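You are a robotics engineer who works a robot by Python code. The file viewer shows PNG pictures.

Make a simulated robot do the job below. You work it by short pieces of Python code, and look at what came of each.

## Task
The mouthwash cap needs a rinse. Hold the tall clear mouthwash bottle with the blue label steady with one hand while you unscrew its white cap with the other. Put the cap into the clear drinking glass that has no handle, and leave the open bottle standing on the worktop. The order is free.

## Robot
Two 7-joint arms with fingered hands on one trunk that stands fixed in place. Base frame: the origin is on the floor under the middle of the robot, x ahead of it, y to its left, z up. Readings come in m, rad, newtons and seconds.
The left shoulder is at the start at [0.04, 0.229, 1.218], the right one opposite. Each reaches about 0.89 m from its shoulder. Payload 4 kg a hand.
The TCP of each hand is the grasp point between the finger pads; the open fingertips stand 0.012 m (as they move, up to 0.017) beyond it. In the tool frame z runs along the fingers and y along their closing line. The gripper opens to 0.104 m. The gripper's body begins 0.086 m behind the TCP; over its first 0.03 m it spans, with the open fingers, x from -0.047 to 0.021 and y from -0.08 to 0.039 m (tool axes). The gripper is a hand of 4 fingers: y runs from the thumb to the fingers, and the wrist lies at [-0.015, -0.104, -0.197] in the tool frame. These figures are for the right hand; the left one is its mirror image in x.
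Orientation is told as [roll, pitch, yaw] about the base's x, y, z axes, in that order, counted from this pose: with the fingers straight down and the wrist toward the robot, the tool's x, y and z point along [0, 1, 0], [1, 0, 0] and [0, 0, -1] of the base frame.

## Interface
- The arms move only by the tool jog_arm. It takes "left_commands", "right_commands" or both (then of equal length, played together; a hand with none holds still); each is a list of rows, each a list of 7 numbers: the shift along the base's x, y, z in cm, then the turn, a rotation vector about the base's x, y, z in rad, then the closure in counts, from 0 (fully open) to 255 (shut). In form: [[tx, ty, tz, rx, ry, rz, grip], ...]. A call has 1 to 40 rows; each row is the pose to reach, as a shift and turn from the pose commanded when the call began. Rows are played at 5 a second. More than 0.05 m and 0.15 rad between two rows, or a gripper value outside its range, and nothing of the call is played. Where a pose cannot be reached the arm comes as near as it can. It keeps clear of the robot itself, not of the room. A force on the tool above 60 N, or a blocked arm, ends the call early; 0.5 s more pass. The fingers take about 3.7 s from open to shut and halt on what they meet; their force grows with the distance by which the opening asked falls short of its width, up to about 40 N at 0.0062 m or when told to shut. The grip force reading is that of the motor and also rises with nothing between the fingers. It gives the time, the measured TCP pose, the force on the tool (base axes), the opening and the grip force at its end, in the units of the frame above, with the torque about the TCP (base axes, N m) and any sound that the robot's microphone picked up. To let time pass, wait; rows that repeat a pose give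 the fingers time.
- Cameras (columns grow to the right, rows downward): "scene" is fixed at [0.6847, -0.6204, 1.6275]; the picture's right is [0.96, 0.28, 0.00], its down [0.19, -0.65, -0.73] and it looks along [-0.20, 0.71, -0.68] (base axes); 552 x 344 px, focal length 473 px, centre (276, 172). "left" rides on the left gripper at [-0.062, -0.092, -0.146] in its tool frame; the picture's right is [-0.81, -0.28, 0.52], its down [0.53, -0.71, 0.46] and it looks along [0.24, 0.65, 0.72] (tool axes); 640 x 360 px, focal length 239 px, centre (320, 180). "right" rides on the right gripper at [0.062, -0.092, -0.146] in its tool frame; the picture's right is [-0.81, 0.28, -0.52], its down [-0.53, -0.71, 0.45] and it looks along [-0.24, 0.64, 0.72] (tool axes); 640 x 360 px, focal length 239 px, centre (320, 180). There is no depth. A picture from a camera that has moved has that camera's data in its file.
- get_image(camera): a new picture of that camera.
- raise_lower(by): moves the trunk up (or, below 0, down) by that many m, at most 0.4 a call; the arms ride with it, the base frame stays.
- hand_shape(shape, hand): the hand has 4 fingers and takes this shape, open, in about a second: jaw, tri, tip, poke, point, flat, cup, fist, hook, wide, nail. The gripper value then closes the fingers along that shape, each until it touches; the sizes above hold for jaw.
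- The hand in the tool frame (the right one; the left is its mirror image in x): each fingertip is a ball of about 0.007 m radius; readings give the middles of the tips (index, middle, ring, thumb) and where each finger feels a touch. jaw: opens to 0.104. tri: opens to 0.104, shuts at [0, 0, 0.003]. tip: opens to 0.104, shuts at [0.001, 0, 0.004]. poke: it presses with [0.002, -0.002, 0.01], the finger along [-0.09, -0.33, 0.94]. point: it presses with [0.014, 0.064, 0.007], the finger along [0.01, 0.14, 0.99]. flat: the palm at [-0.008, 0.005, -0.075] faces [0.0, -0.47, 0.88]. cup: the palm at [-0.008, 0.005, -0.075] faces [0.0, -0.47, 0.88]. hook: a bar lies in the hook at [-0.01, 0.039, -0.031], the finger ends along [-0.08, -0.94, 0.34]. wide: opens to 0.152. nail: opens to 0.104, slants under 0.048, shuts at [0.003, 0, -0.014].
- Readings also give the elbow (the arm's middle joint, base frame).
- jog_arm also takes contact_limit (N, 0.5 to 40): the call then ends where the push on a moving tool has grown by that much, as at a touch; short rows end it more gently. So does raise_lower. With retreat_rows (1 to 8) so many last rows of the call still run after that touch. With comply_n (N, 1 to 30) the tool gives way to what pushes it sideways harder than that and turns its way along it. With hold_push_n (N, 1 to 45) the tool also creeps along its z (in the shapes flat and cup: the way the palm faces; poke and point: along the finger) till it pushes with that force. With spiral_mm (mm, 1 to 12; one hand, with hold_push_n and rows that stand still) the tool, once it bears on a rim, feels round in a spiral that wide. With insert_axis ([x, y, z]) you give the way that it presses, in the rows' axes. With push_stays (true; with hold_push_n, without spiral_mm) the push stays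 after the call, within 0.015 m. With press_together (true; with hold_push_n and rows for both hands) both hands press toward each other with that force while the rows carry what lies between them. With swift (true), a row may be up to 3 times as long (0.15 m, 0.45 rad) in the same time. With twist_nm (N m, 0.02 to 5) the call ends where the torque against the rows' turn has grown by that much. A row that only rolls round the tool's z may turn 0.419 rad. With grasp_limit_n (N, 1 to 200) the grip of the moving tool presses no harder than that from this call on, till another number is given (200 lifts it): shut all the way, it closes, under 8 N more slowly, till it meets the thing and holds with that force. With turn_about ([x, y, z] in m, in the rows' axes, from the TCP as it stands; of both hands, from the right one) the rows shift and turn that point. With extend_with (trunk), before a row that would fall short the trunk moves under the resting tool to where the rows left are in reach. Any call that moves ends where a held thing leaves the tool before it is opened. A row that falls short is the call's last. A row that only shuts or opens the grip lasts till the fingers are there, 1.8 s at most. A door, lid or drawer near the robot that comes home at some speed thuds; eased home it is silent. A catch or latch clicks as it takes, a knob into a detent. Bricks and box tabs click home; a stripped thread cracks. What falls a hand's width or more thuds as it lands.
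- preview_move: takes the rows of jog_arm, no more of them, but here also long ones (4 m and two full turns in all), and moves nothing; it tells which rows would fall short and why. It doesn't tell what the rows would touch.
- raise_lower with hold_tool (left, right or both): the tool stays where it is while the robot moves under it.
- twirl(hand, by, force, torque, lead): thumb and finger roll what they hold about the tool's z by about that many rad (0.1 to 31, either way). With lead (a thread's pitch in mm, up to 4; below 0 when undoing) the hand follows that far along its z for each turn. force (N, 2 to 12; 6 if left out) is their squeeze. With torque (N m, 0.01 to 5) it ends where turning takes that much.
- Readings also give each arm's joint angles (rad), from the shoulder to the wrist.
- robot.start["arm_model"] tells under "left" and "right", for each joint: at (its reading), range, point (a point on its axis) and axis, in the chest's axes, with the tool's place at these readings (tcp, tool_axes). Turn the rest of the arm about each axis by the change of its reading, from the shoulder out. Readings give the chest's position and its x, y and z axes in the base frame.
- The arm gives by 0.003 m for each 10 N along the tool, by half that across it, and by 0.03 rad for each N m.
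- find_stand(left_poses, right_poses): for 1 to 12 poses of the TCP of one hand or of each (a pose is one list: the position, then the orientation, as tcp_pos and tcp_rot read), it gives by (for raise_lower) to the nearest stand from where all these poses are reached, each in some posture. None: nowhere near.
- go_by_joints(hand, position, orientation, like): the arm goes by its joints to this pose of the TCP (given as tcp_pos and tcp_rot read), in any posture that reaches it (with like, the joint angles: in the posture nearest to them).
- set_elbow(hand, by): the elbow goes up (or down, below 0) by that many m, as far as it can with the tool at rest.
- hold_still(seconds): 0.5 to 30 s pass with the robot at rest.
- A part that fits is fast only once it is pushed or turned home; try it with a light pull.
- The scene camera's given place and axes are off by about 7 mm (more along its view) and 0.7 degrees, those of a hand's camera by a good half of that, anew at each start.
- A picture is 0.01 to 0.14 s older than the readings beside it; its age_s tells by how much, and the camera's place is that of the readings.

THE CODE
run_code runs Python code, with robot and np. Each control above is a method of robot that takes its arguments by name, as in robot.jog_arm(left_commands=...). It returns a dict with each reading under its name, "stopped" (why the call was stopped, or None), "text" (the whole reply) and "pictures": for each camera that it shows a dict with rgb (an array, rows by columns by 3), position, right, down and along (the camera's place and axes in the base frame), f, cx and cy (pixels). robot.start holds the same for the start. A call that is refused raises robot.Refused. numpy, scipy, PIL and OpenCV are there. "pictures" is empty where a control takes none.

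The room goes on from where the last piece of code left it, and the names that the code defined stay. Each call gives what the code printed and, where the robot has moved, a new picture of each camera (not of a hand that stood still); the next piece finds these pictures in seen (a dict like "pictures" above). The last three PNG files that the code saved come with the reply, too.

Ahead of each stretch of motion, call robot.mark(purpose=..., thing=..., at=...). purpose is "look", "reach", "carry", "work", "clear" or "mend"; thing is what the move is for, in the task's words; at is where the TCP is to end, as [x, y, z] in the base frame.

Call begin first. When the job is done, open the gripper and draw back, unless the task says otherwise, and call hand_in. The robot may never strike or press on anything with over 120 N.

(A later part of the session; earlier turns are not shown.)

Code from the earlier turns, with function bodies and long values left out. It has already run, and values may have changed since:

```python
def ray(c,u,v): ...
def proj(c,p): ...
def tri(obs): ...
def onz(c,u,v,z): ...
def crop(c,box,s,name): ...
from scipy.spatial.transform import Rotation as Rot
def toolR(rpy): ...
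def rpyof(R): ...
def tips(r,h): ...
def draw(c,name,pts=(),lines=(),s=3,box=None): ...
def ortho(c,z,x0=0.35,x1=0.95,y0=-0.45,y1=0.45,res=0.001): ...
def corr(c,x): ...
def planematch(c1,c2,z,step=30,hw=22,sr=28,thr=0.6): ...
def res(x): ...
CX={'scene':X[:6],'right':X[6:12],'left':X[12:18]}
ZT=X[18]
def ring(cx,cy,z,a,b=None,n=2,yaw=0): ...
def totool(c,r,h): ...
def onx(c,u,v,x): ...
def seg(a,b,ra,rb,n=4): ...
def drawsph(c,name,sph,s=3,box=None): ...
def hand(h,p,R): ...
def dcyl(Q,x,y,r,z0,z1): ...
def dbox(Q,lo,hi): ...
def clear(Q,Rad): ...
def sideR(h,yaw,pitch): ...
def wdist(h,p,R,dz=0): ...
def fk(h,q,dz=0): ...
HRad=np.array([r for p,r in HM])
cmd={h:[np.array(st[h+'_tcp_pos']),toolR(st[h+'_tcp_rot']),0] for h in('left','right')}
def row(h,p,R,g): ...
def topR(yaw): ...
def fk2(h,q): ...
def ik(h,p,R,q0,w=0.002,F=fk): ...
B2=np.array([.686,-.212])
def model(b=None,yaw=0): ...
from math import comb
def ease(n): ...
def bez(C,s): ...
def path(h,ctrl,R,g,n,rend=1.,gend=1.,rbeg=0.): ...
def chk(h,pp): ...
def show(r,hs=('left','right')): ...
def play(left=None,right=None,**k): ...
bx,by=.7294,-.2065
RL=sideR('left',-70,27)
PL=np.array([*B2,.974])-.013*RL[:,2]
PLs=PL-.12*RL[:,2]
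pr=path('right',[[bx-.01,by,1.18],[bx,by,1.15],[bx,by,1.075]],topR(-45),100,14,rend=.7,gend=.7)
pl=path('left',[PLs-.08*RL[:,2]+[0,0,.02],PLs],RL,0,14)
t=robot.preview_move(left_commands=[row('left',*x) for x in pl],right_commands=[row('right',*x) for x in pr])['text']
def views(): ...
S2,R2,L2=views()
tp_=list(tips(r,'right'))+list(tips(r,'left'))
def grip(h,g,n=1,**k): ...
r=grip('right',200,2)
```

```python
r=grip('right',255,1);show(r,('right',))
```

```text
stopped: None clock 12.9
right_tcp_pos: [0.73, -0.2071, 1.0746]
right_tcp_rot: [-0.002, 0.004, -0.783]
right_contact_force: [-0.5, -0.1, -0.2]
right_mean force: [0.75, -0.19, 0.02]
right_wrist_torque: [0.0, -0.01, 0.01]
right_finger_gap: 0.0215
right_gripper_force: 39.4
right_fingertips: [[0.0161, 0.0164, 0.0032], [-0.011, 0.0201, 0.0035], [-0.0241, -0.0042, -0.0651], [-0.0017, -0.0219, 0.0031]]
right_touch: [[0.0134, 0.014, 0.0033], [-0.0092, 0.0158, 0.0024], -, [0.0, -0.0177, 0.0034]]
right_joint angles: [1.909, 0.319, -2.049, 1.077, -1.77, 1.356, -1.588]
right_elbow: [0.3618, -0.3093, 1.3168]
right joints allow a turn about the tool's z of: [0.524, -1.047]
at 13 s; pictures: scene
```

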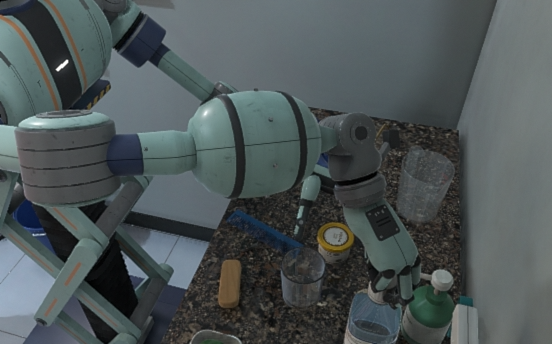

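```python
robot.mark(purpose='carry',thing='mouthwash bottle',at=[*B2.tolist(),1.075])
pr=path('right',[[bx,by,1.092],[*B2,1.092],[*B2,1.075]],topR(-23),255,10,rbeg=.15,rend=.85)
r=play(right=pr);show(r,('right',))
```

```text
stopped: None clock 15.5
right_tcp_pos: [0.6862, -0.2135, 1.077]
right_tcp_rot: [-0.001, -0.001, -0.407]
right_contact_force: [0.1, 0.5, 0.4]
right_wrist_torque: [-0.04, 0.01, -0.01]
right_finger_gap: 0.0188
right_gripper_force: 39.9
right_fingertips: [[0.0118, 0.0153, 0.0039], [-0.0109, 0.0235, 0.0054], [-0.0247, -0.0041, -0.0664], [-0.0069, -0.021, 0.002]]
right_touch: [[0.0088, 0.0127, 0.0033], [-0.0107, 0.0185, 0.0035], -, [-0.0064, -0.0176, 0.0016]]
right_joint angles: [1.995, 0.548, -2.056, 1.461, -1.84, 1.182, -1.751]
right_elbow: [0.327, -0.3878, 1.336]
right joints allow a turn about the tool's z of: [1.222, -0.873]
at 16 s; pictures: scene, right
```

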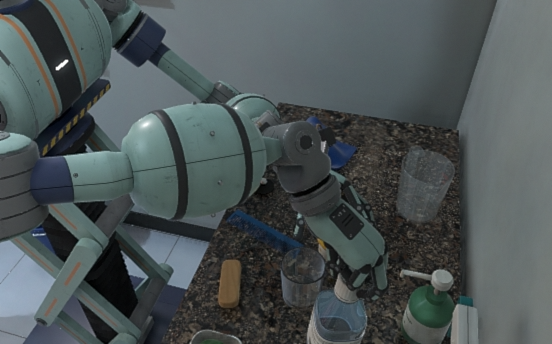

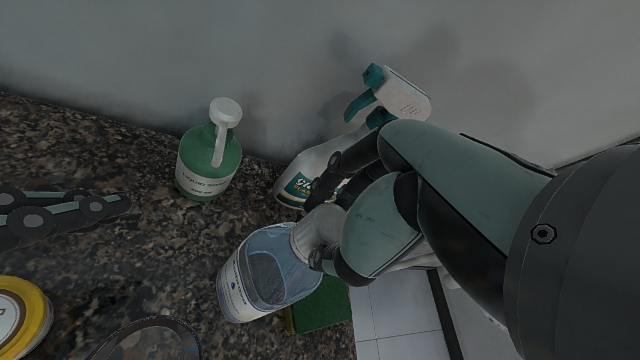

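```python
def capc(r):
    T=np.array(r['right_fingertips'])[[0,1,3]];A=np.c_[2*T[:,:2],np.ones(3)];s=np.linalg.solve(A,(T[:,:2]**2).sum(1))
    c=np.array([s[0],s[1],0]);return c,np.sqrt(s[2]+s[0]**2+s[1]**2),np.array(r['right_tcp_pos'])+toolR(r['right_tcp_rot'])@c
print(capc(r));r3=r
def fresh(): return [corr(robot.get_image(camera=k)['pictures'][k],CX[k]) for k in('scene','right','left')]
S3,R3,L3=fresh();cb=capc(r)[2][:2]
tp_=list(tips(r,'right'))+list(tips(r,'left'));m=model(cb,np.radians(19))
draw(R3,'a.png',pts=tp_,lines=m,box=(100,120,400,360),s=5)
draw(S3,'b.png',pts=tp_,lines=m,box=(250,180,480,344),s=6)
draw(L3,'c.png',pts=tp_,lines=m,box=(270,100,560,360),s=5)
```

```text
(array([-0.00601263,  0.00150954,  0.        ]), np.float64(0.022527022543697012), array([ 0.68520608, -0.21961903,  1.07700752]))
at 16 s; pictures: a.png, b.png, c.png
```

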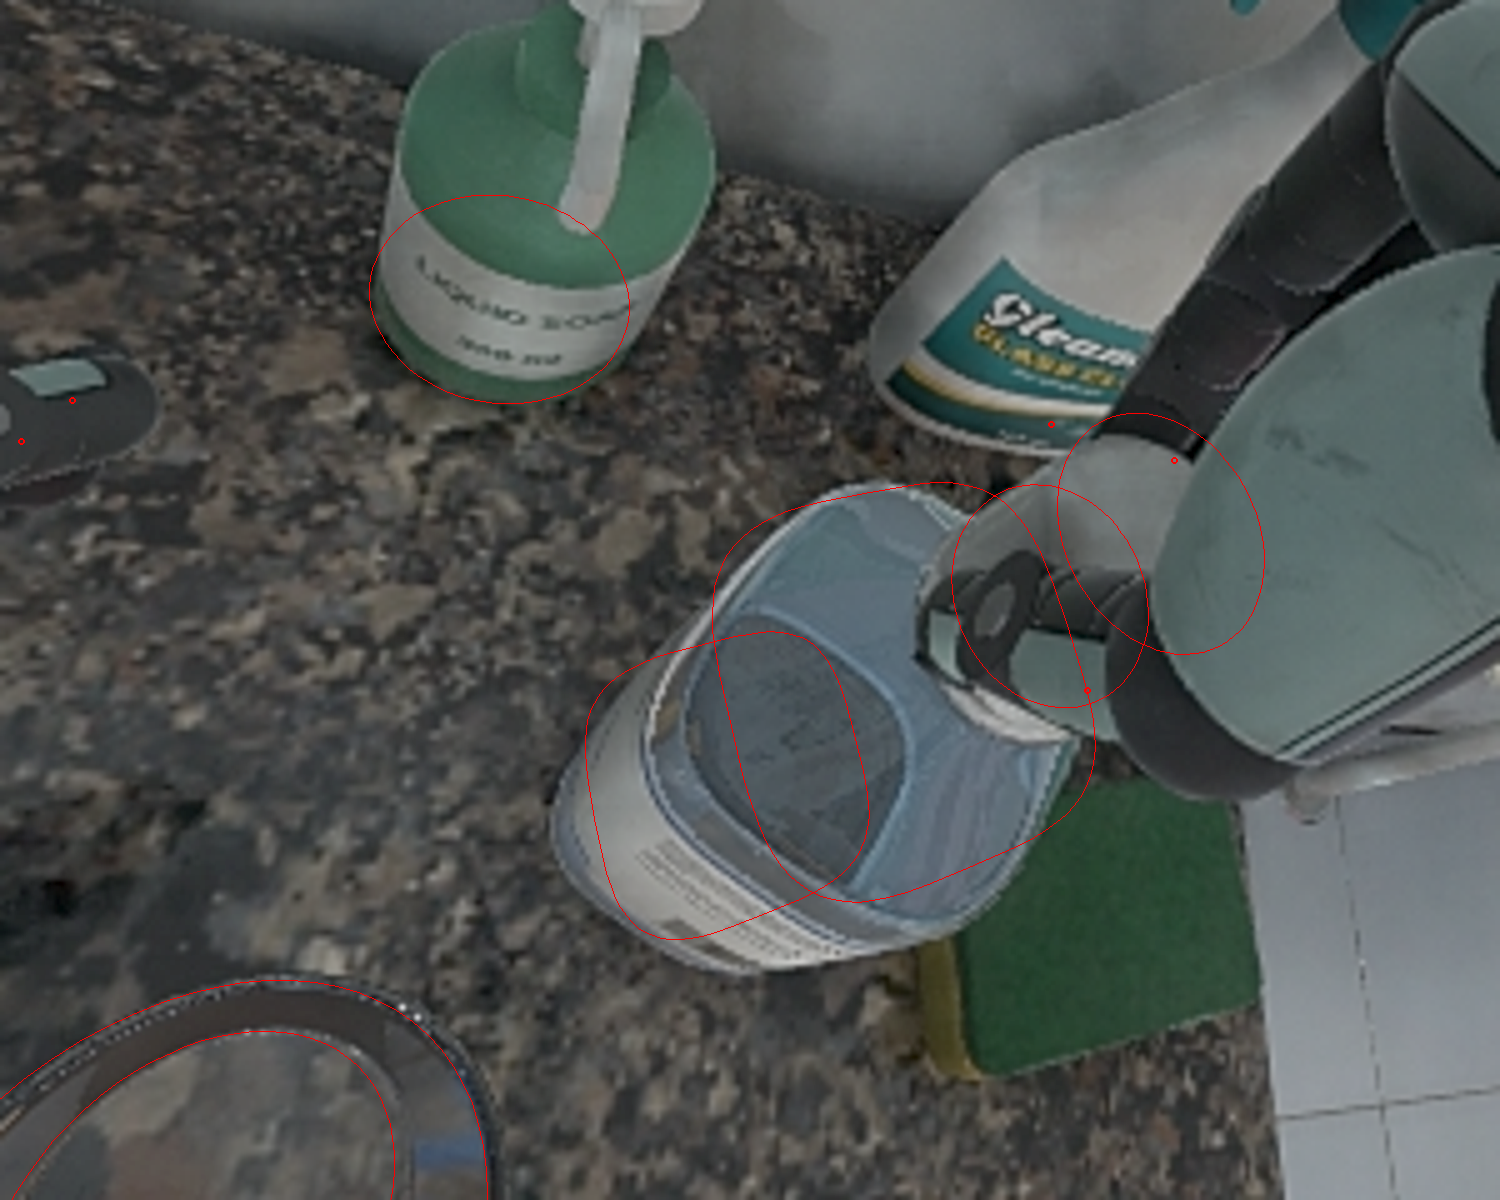

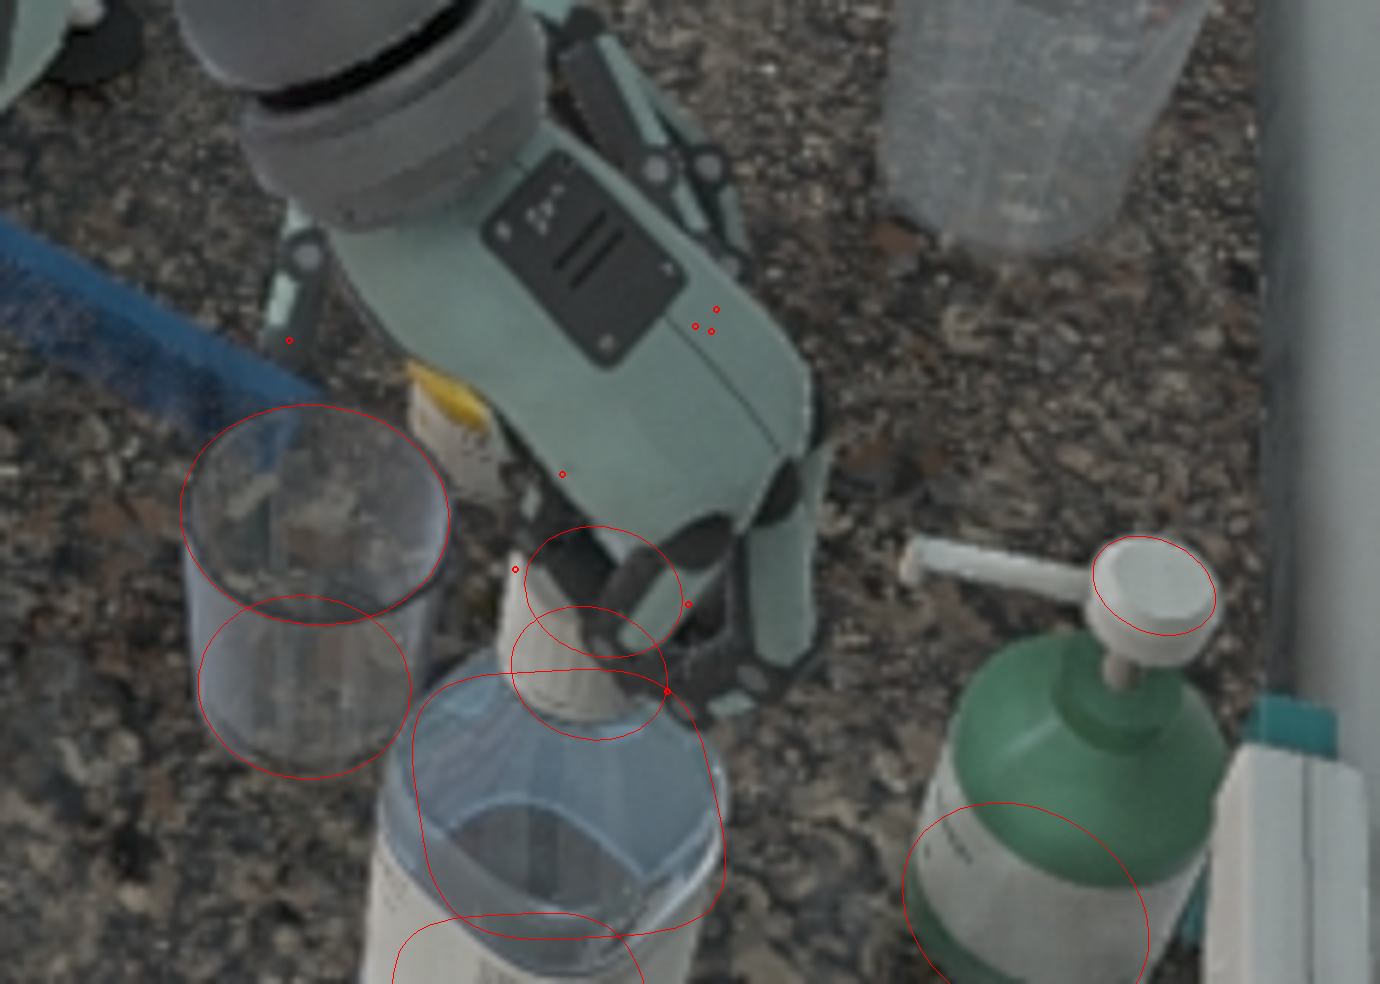

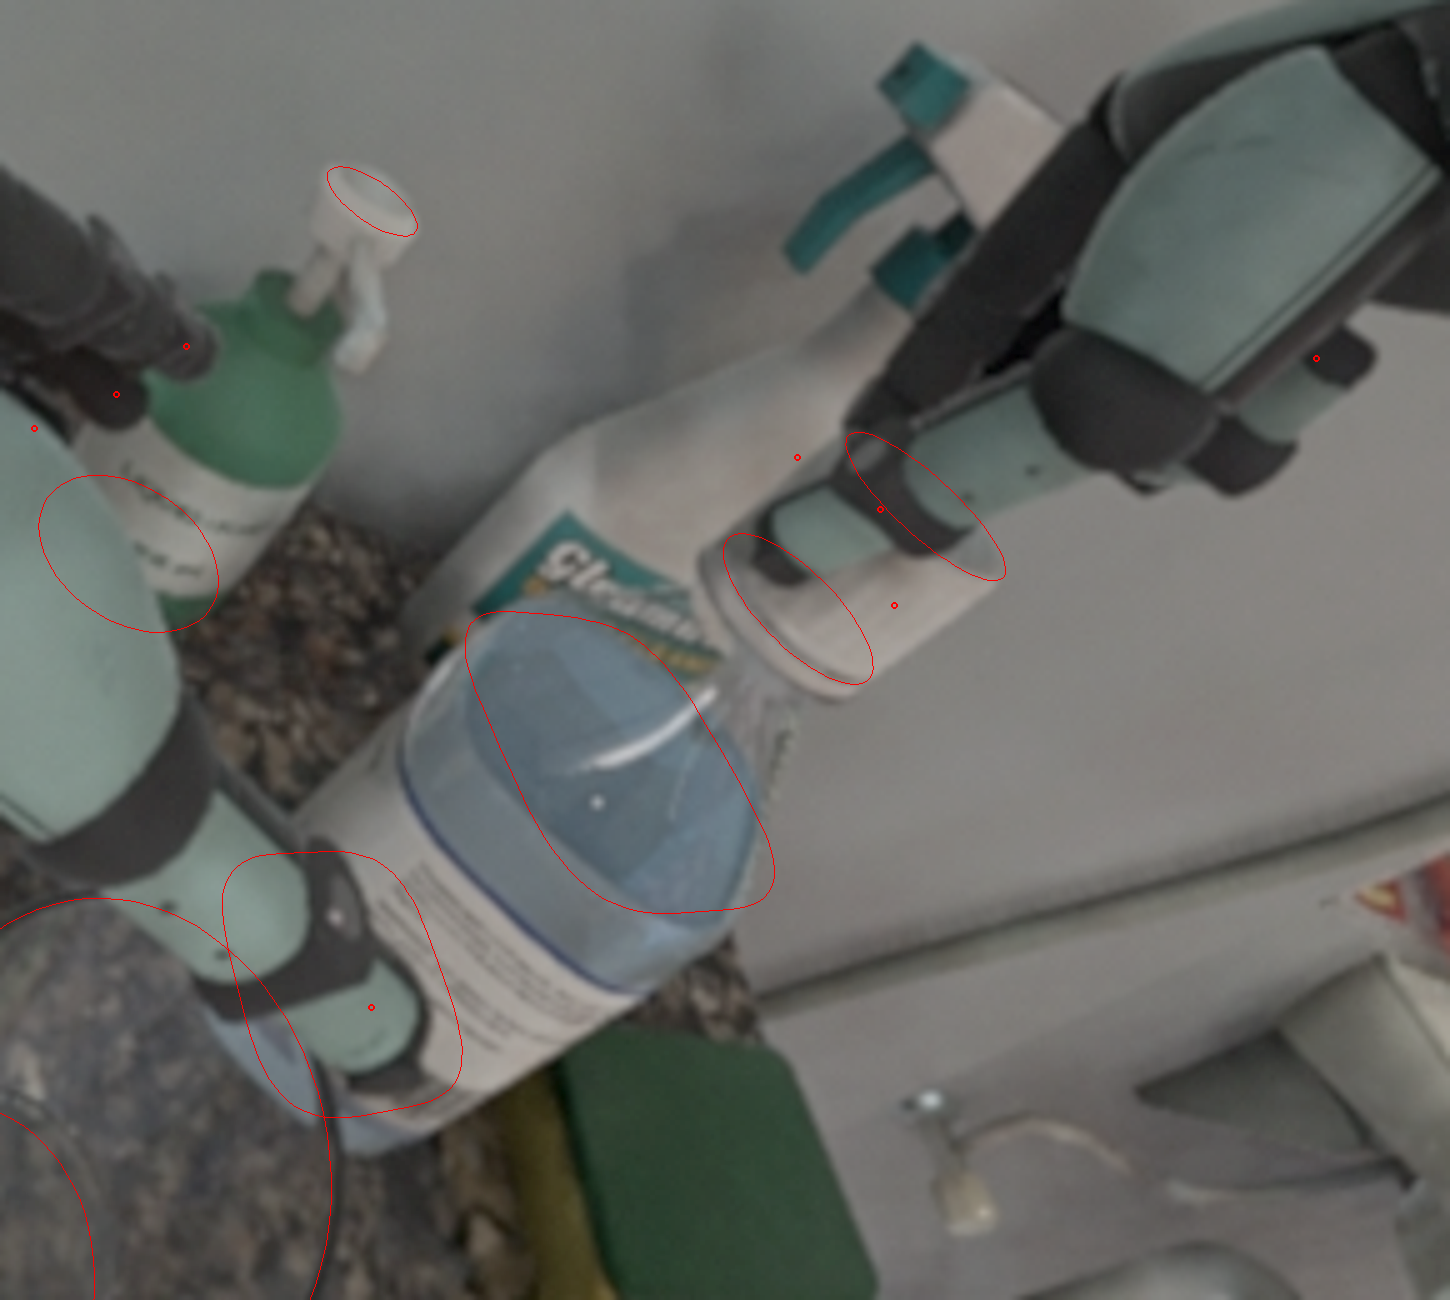

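```python
g=robot.get_image(camera='right');print(g['text'])
S4,R4,L4=fresh()
m=model((.682,-.217),np.radians(-25))
draw(R4,'a.png',lines=m,box=(100,120,400,360),s=5)
draw(S4,'b.png',lines=m,box=(250,180,480,344),s=6)
draw(L4,'c.png',lines=m,box=(270,100,560,360),s=5)
```

```text
taken
at 16 s; pictures: a.png, b.png, c.png
```

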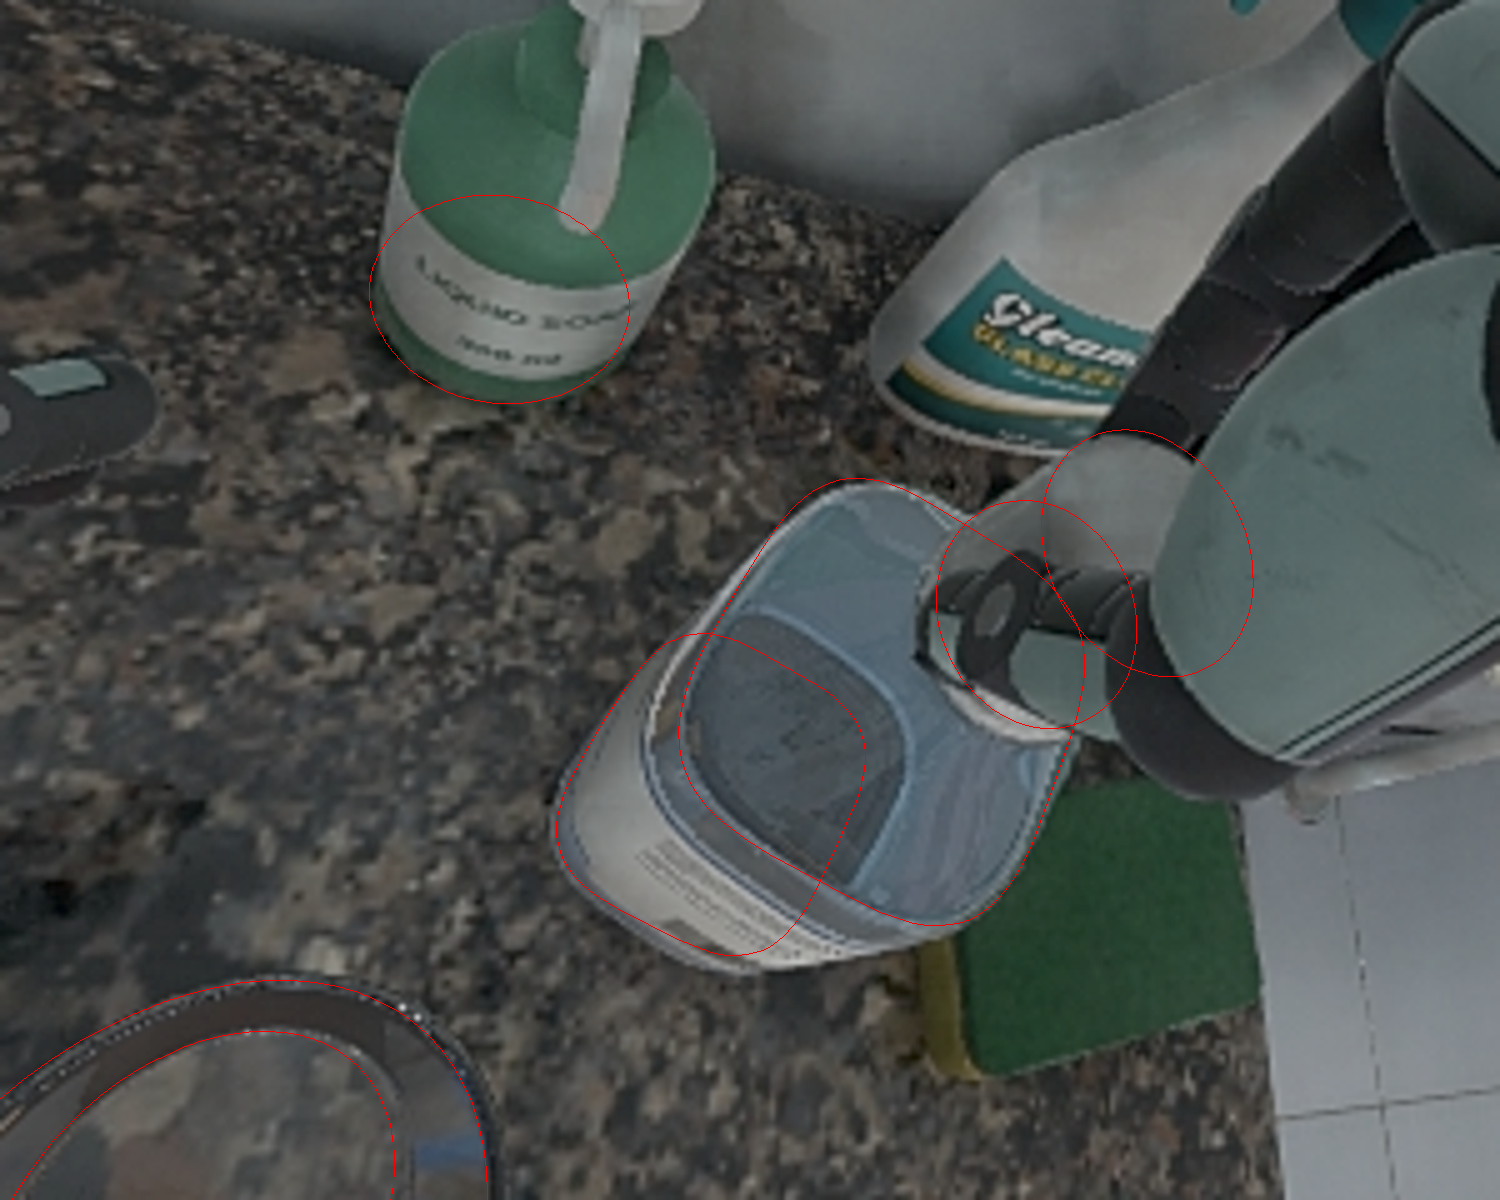

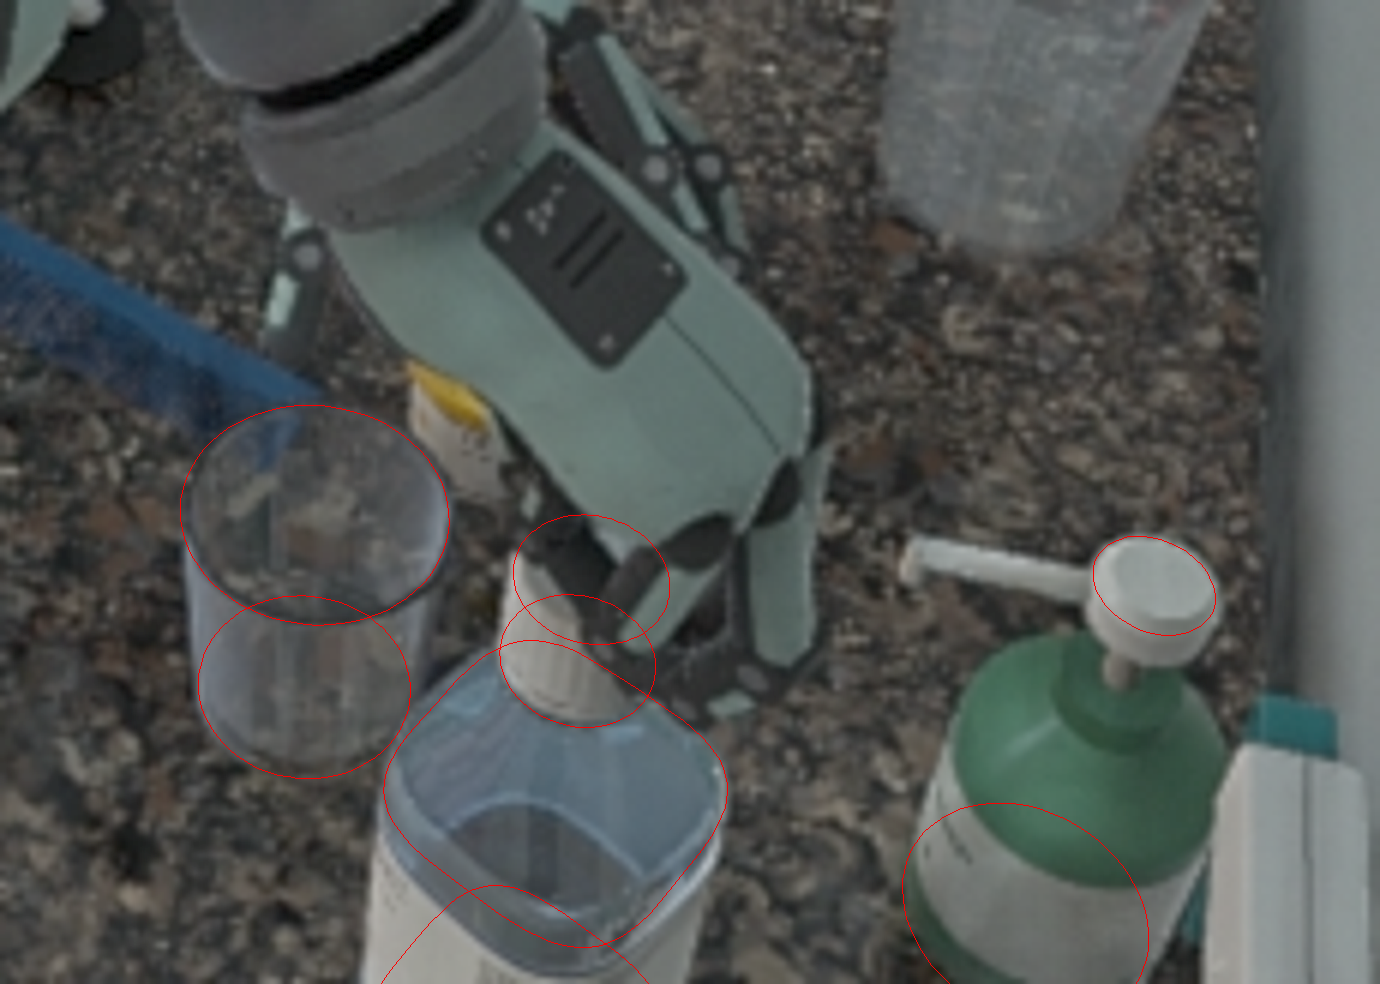

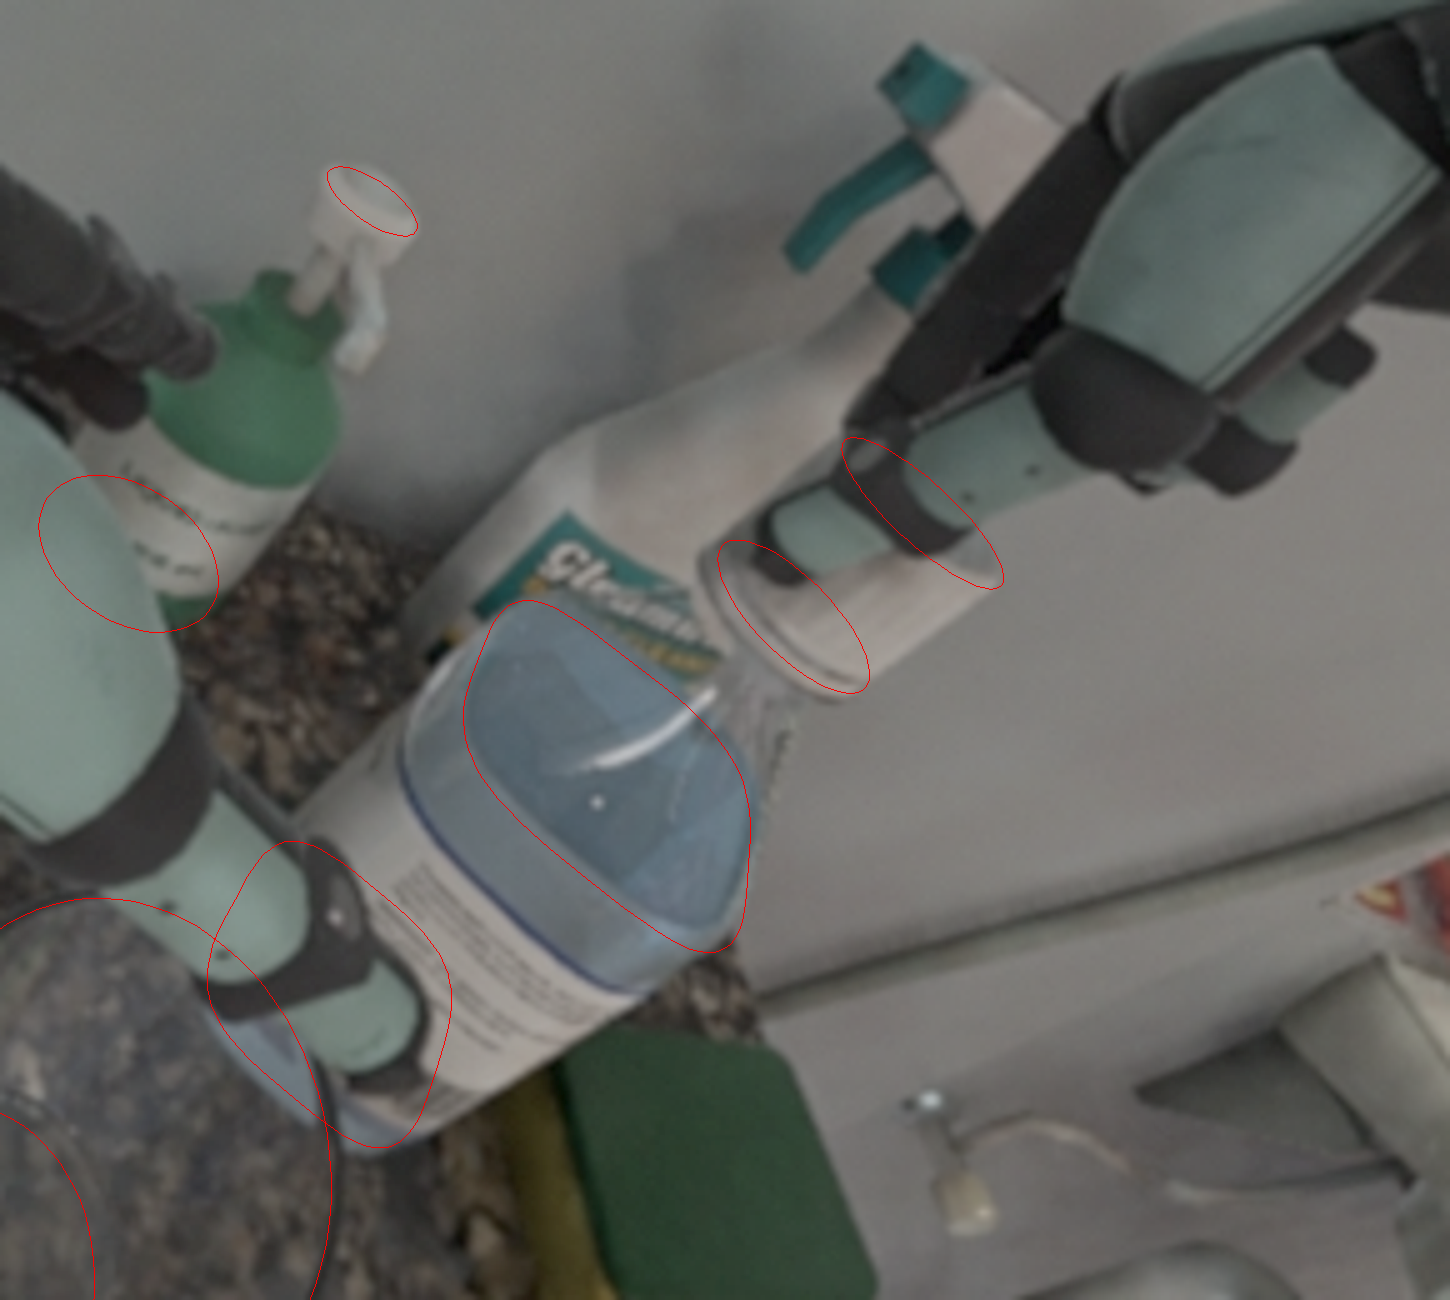

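```python
robot.mark(purpose='mend',thing='white cap of the mouthwash bottle',at=[*B2.tolist(),1.075])
r=grip('right',200,3);show(r,('right',));print(capc(r))
S4,R4,L4=fresh();m=model(capc(r)[2][:2],np.radians(15));tp_=list(tips(r,'right'))
draw(R4,'a.png',pts=tp_,lines=m,box=(100,120,400,360),s=4)
draw(S4,'b.png',pts=tp_,lines=m,box=(250,180,480,344),s=5)
```

```text
stopped: None clock 18.1
right_tcp_pos: [0.6866, -0.2136, 1.0755]
right_tcp_rot: [-0.001, 0.003, -0.396]
right_contact_force: [0.5, 1.0, 0.9]
right_mean force: [-0.4, 0.39, -0.31]
right_wrist_torque: [-0.02, -0.01, 0.05]
right_finger_gap: 0.0233
right_gripper_force: 20.5
right_fingertips: [[0.0081, 0.0126, 0.0032], [-0.0099, 0.0241, 0.0046], [-0.0256, -0.0066, -0.0624], [-0.0007, -0.0176, 0.0024]]
right_touch: [[0.0054, 0.0093, 0.0032], [-0.0104, 0.0192, 0.0045], -, [-0.0028, -0.0144, 0.0024]]
right_joint angles: [1.993, 0.553, -2.054, 1.461, -1.84, 1.175, -1.761]
right_elbow: [0.3256, -0.3876, 1.3324]
right joints allow a turn about the tool's z of: [1.222, -0.873]
(array([-0.0114082 ,  0.00190239,  0.        ]), np.float64(0.022248789174253342), array([ 0.6839547 , -0.22485915,  1.0755057 ]))
at 18 s; pictures: scene, right, a.png, b.png
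```

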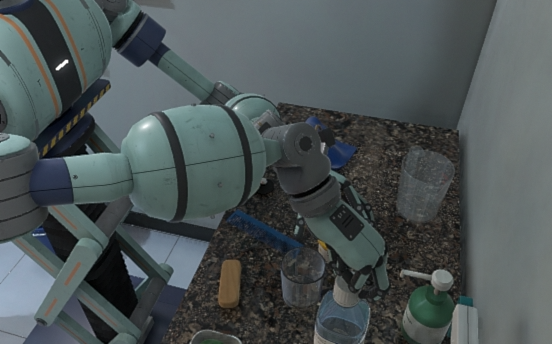

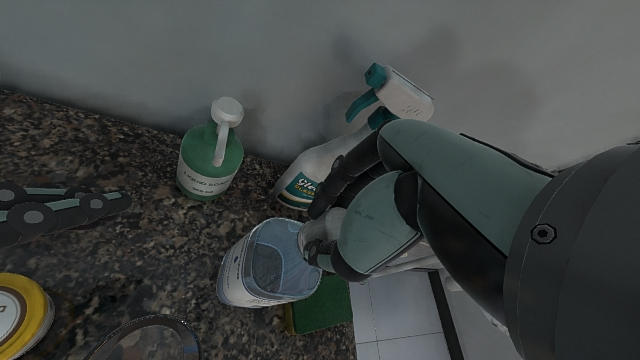

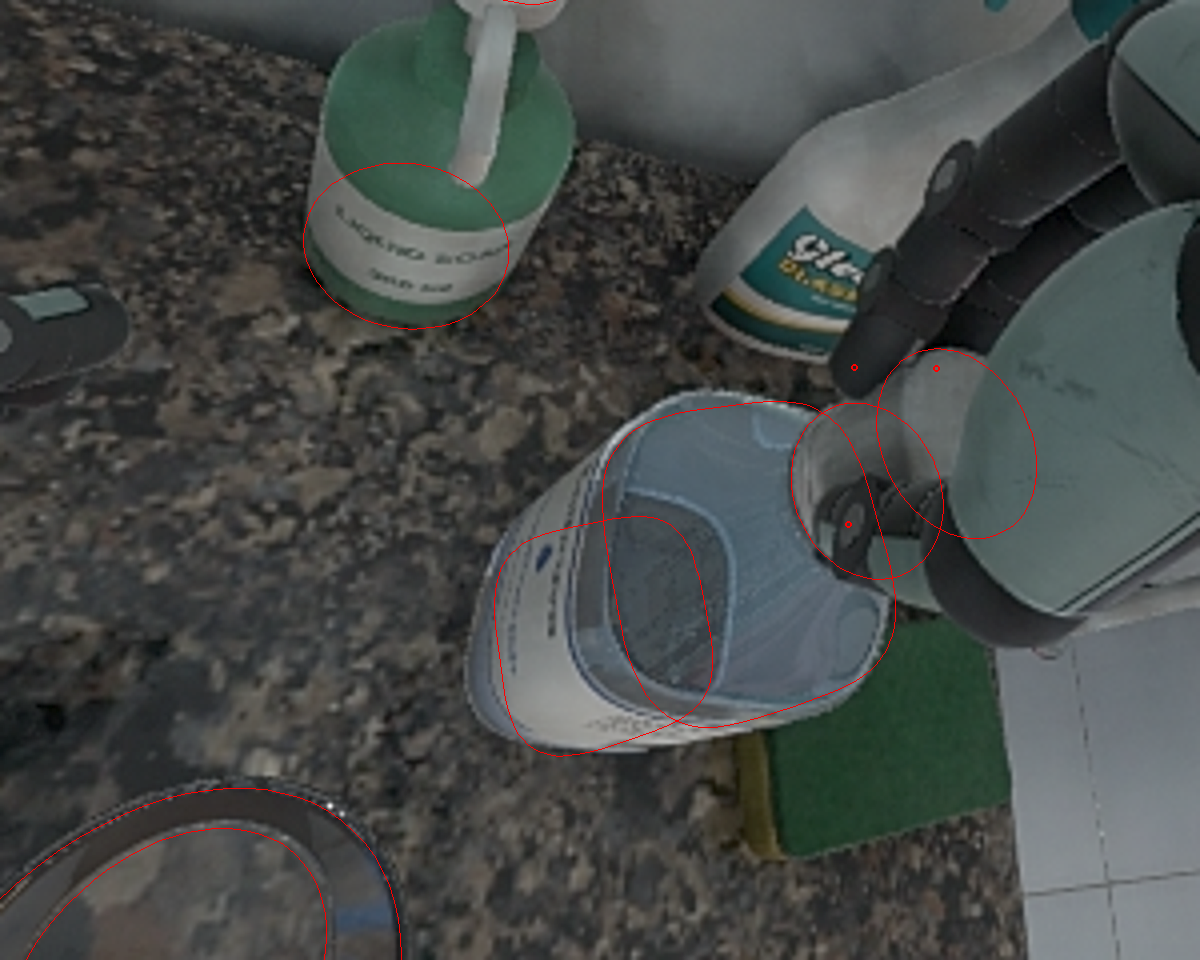

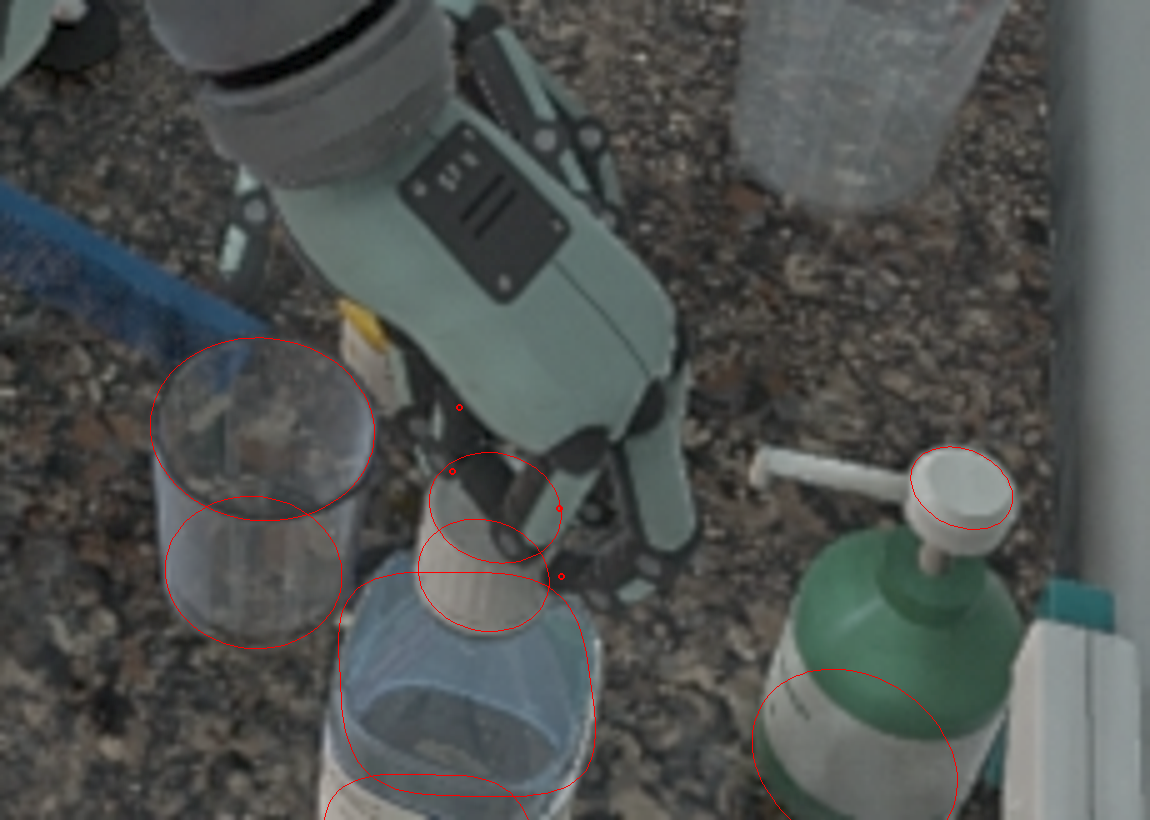

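```python
def bmodel(base,top,yaw):
    base=np.array([*base,ZT]);ax=np.array([*top,1.072])-base;ax/=np.linalg.norm(ax);Rt=Rot.from_rotvec(np.cross([0,0,1],ax)).as_matrix();y=np.radians(yaw)
    lift=np.hypot(*ax[:2])*.033
    L_=[ring(0,0,.2147,.018),ring(0,0,.181,.0188),ring(0,0,.007,.0375,.0375,3.3,y),ring(0,0,.103,.0385,.0385,3.3,y),ring(0,0,.122,.0385,.0385,3.3,y)]
    return [l@Rt.T+base+[0,0,lift] for l in L_]
S4,R4,L4=fresh();m=bmodel((.684,-.216),(.684,-.2249),1)
draw(R4,'a.png',lines=m,box=(180,180,380,340),s=6)
draw(S4,'b.png',lines=m,box=(280,240,420,344),s=8)
draw(L4,'c.png',lines=m,box=(290,170,500,350),s=6)
```

```text
at 18 s; pictures: a.png, b.png, c.png
```

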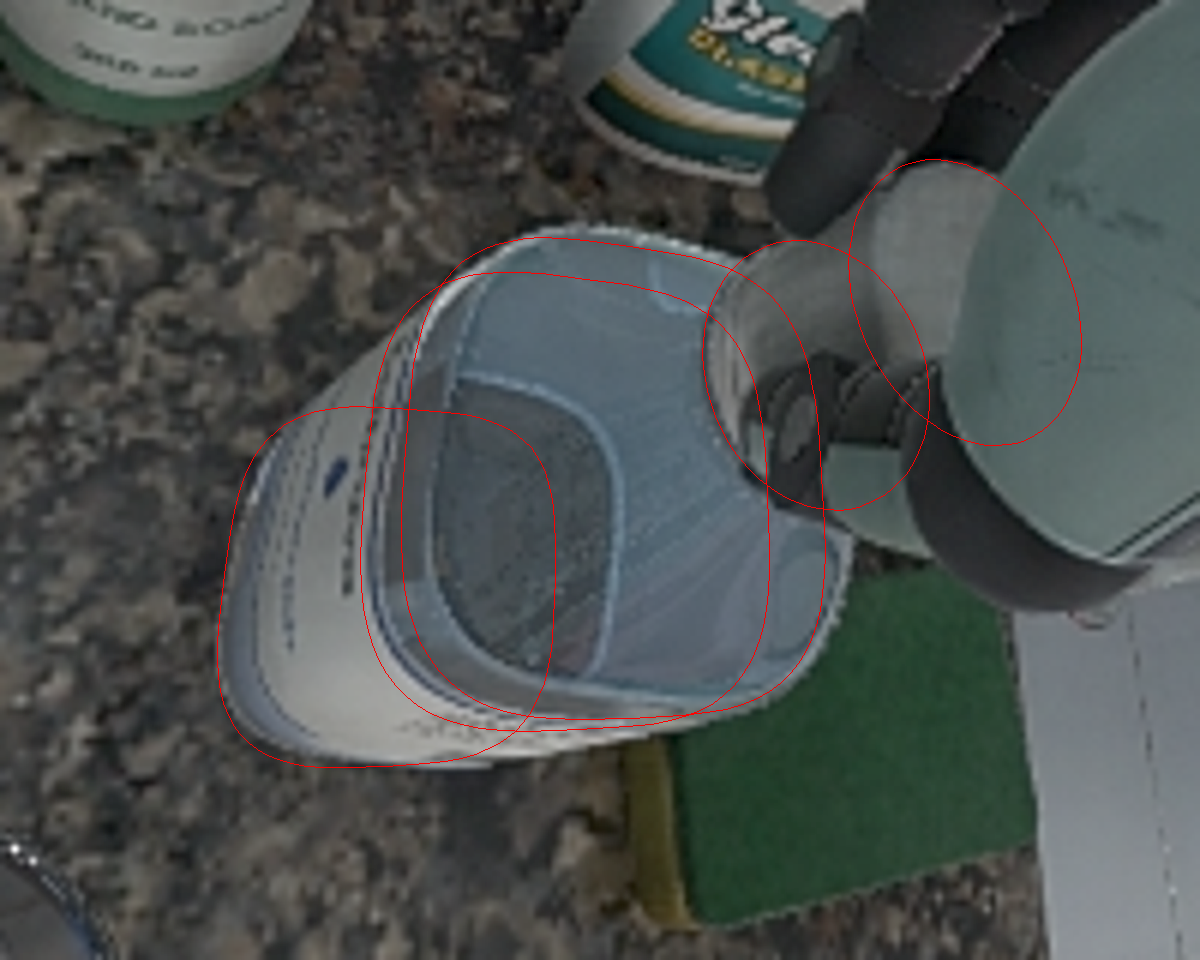

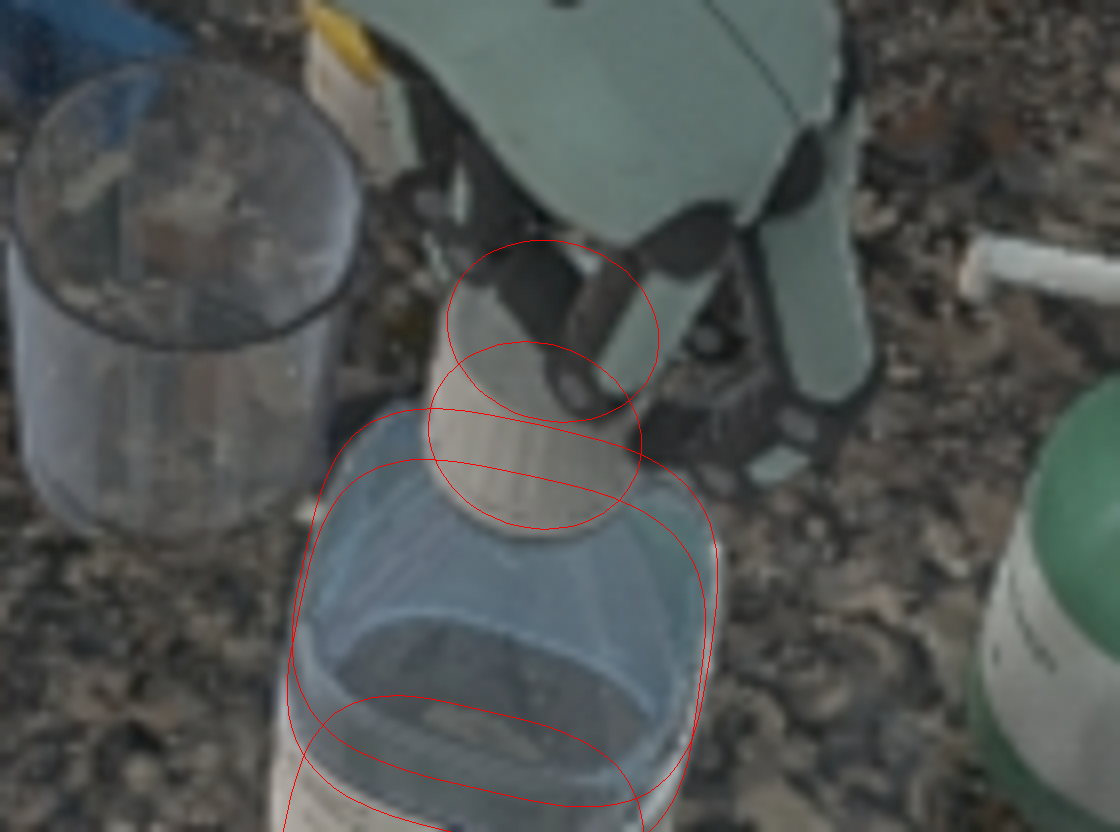

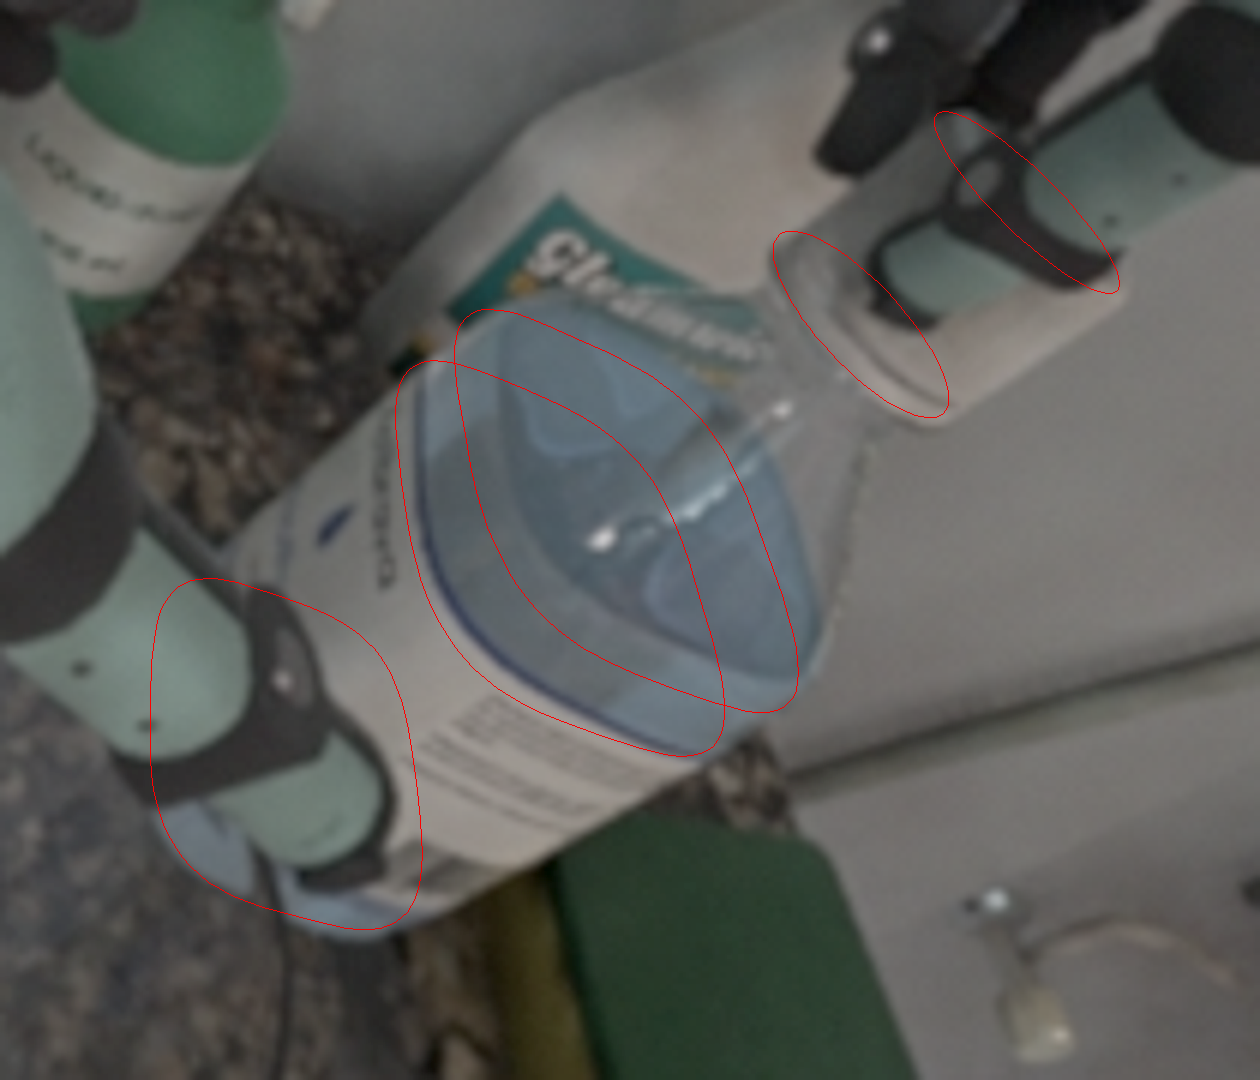

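```python
ct,_,cw=capc(r)
p0=cmd['right'][0].copy();c0=p0+cmd['right'][1]@ct
pr=[(c0+s*np.array([.001,.008,-.001])-topR(-23+19*s)@ct,topR(-23+19*s),200) for s in ease(5)]
robot.mark(purpose='mend',thing='mouthwash bottle',at=pr[-1][0].tolist())
r=play(right=pr);show(r,('right',));print(capc(r))
S4,R4,L4=fresh();cw=capc(r)[2];m=bmodel(cw[:2],cw[:2],17)
draw(R4,'a.png',lines=m,box=(180,180,380,340),s=6)
draw(S4,'b.png',lines=m,box=(280,240,420,344),s=8)
draw(L4,'c.png',lines=m,box=(290,170,500,350),s=6)
```

```text
stopped: None clock 19.7
right_tcp_pos: [0.6831, -0.2051, 1.0748]
right_tcp_rot: [0.001, 0.006, -0.072]
right_contact_force: [-0.8, -0.2, 1.2]
right_wrist_torque: [-0.01, 0.03, -0.03]
right_finger_gap: 0.0233
right_gripper_force: 2.8
right_fingertips: [[0.0074, 0.0135, 0.0031], [-0.0073, 0.0234, 0.0036], [-0.0247, -0.0055, -0.0617], [-0.0016, -0.0196, 0.0029]]
right_touch: [-, [-0.0099, 0.0177, 0.0034], -, [-0.0051, -0.0148, 0.0027]]
right_joint angles: [1.967, 0.628, -2.005, 1.494, -1.796, 1.014, -2.094]
right_elbow: [0.3176, -0.4092, 1.3223]
right joints allow a turn about the tool's z of: [1.571, -0.524]
(array([-0.01174738,  0.00093267,  0.        ]), np.float64(0.02290327563470835), array([ 0.68318509, -0.21688403,  1.07478266]))
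at 20 s; pictures: scene, right, a.png, b.png, c.png
```

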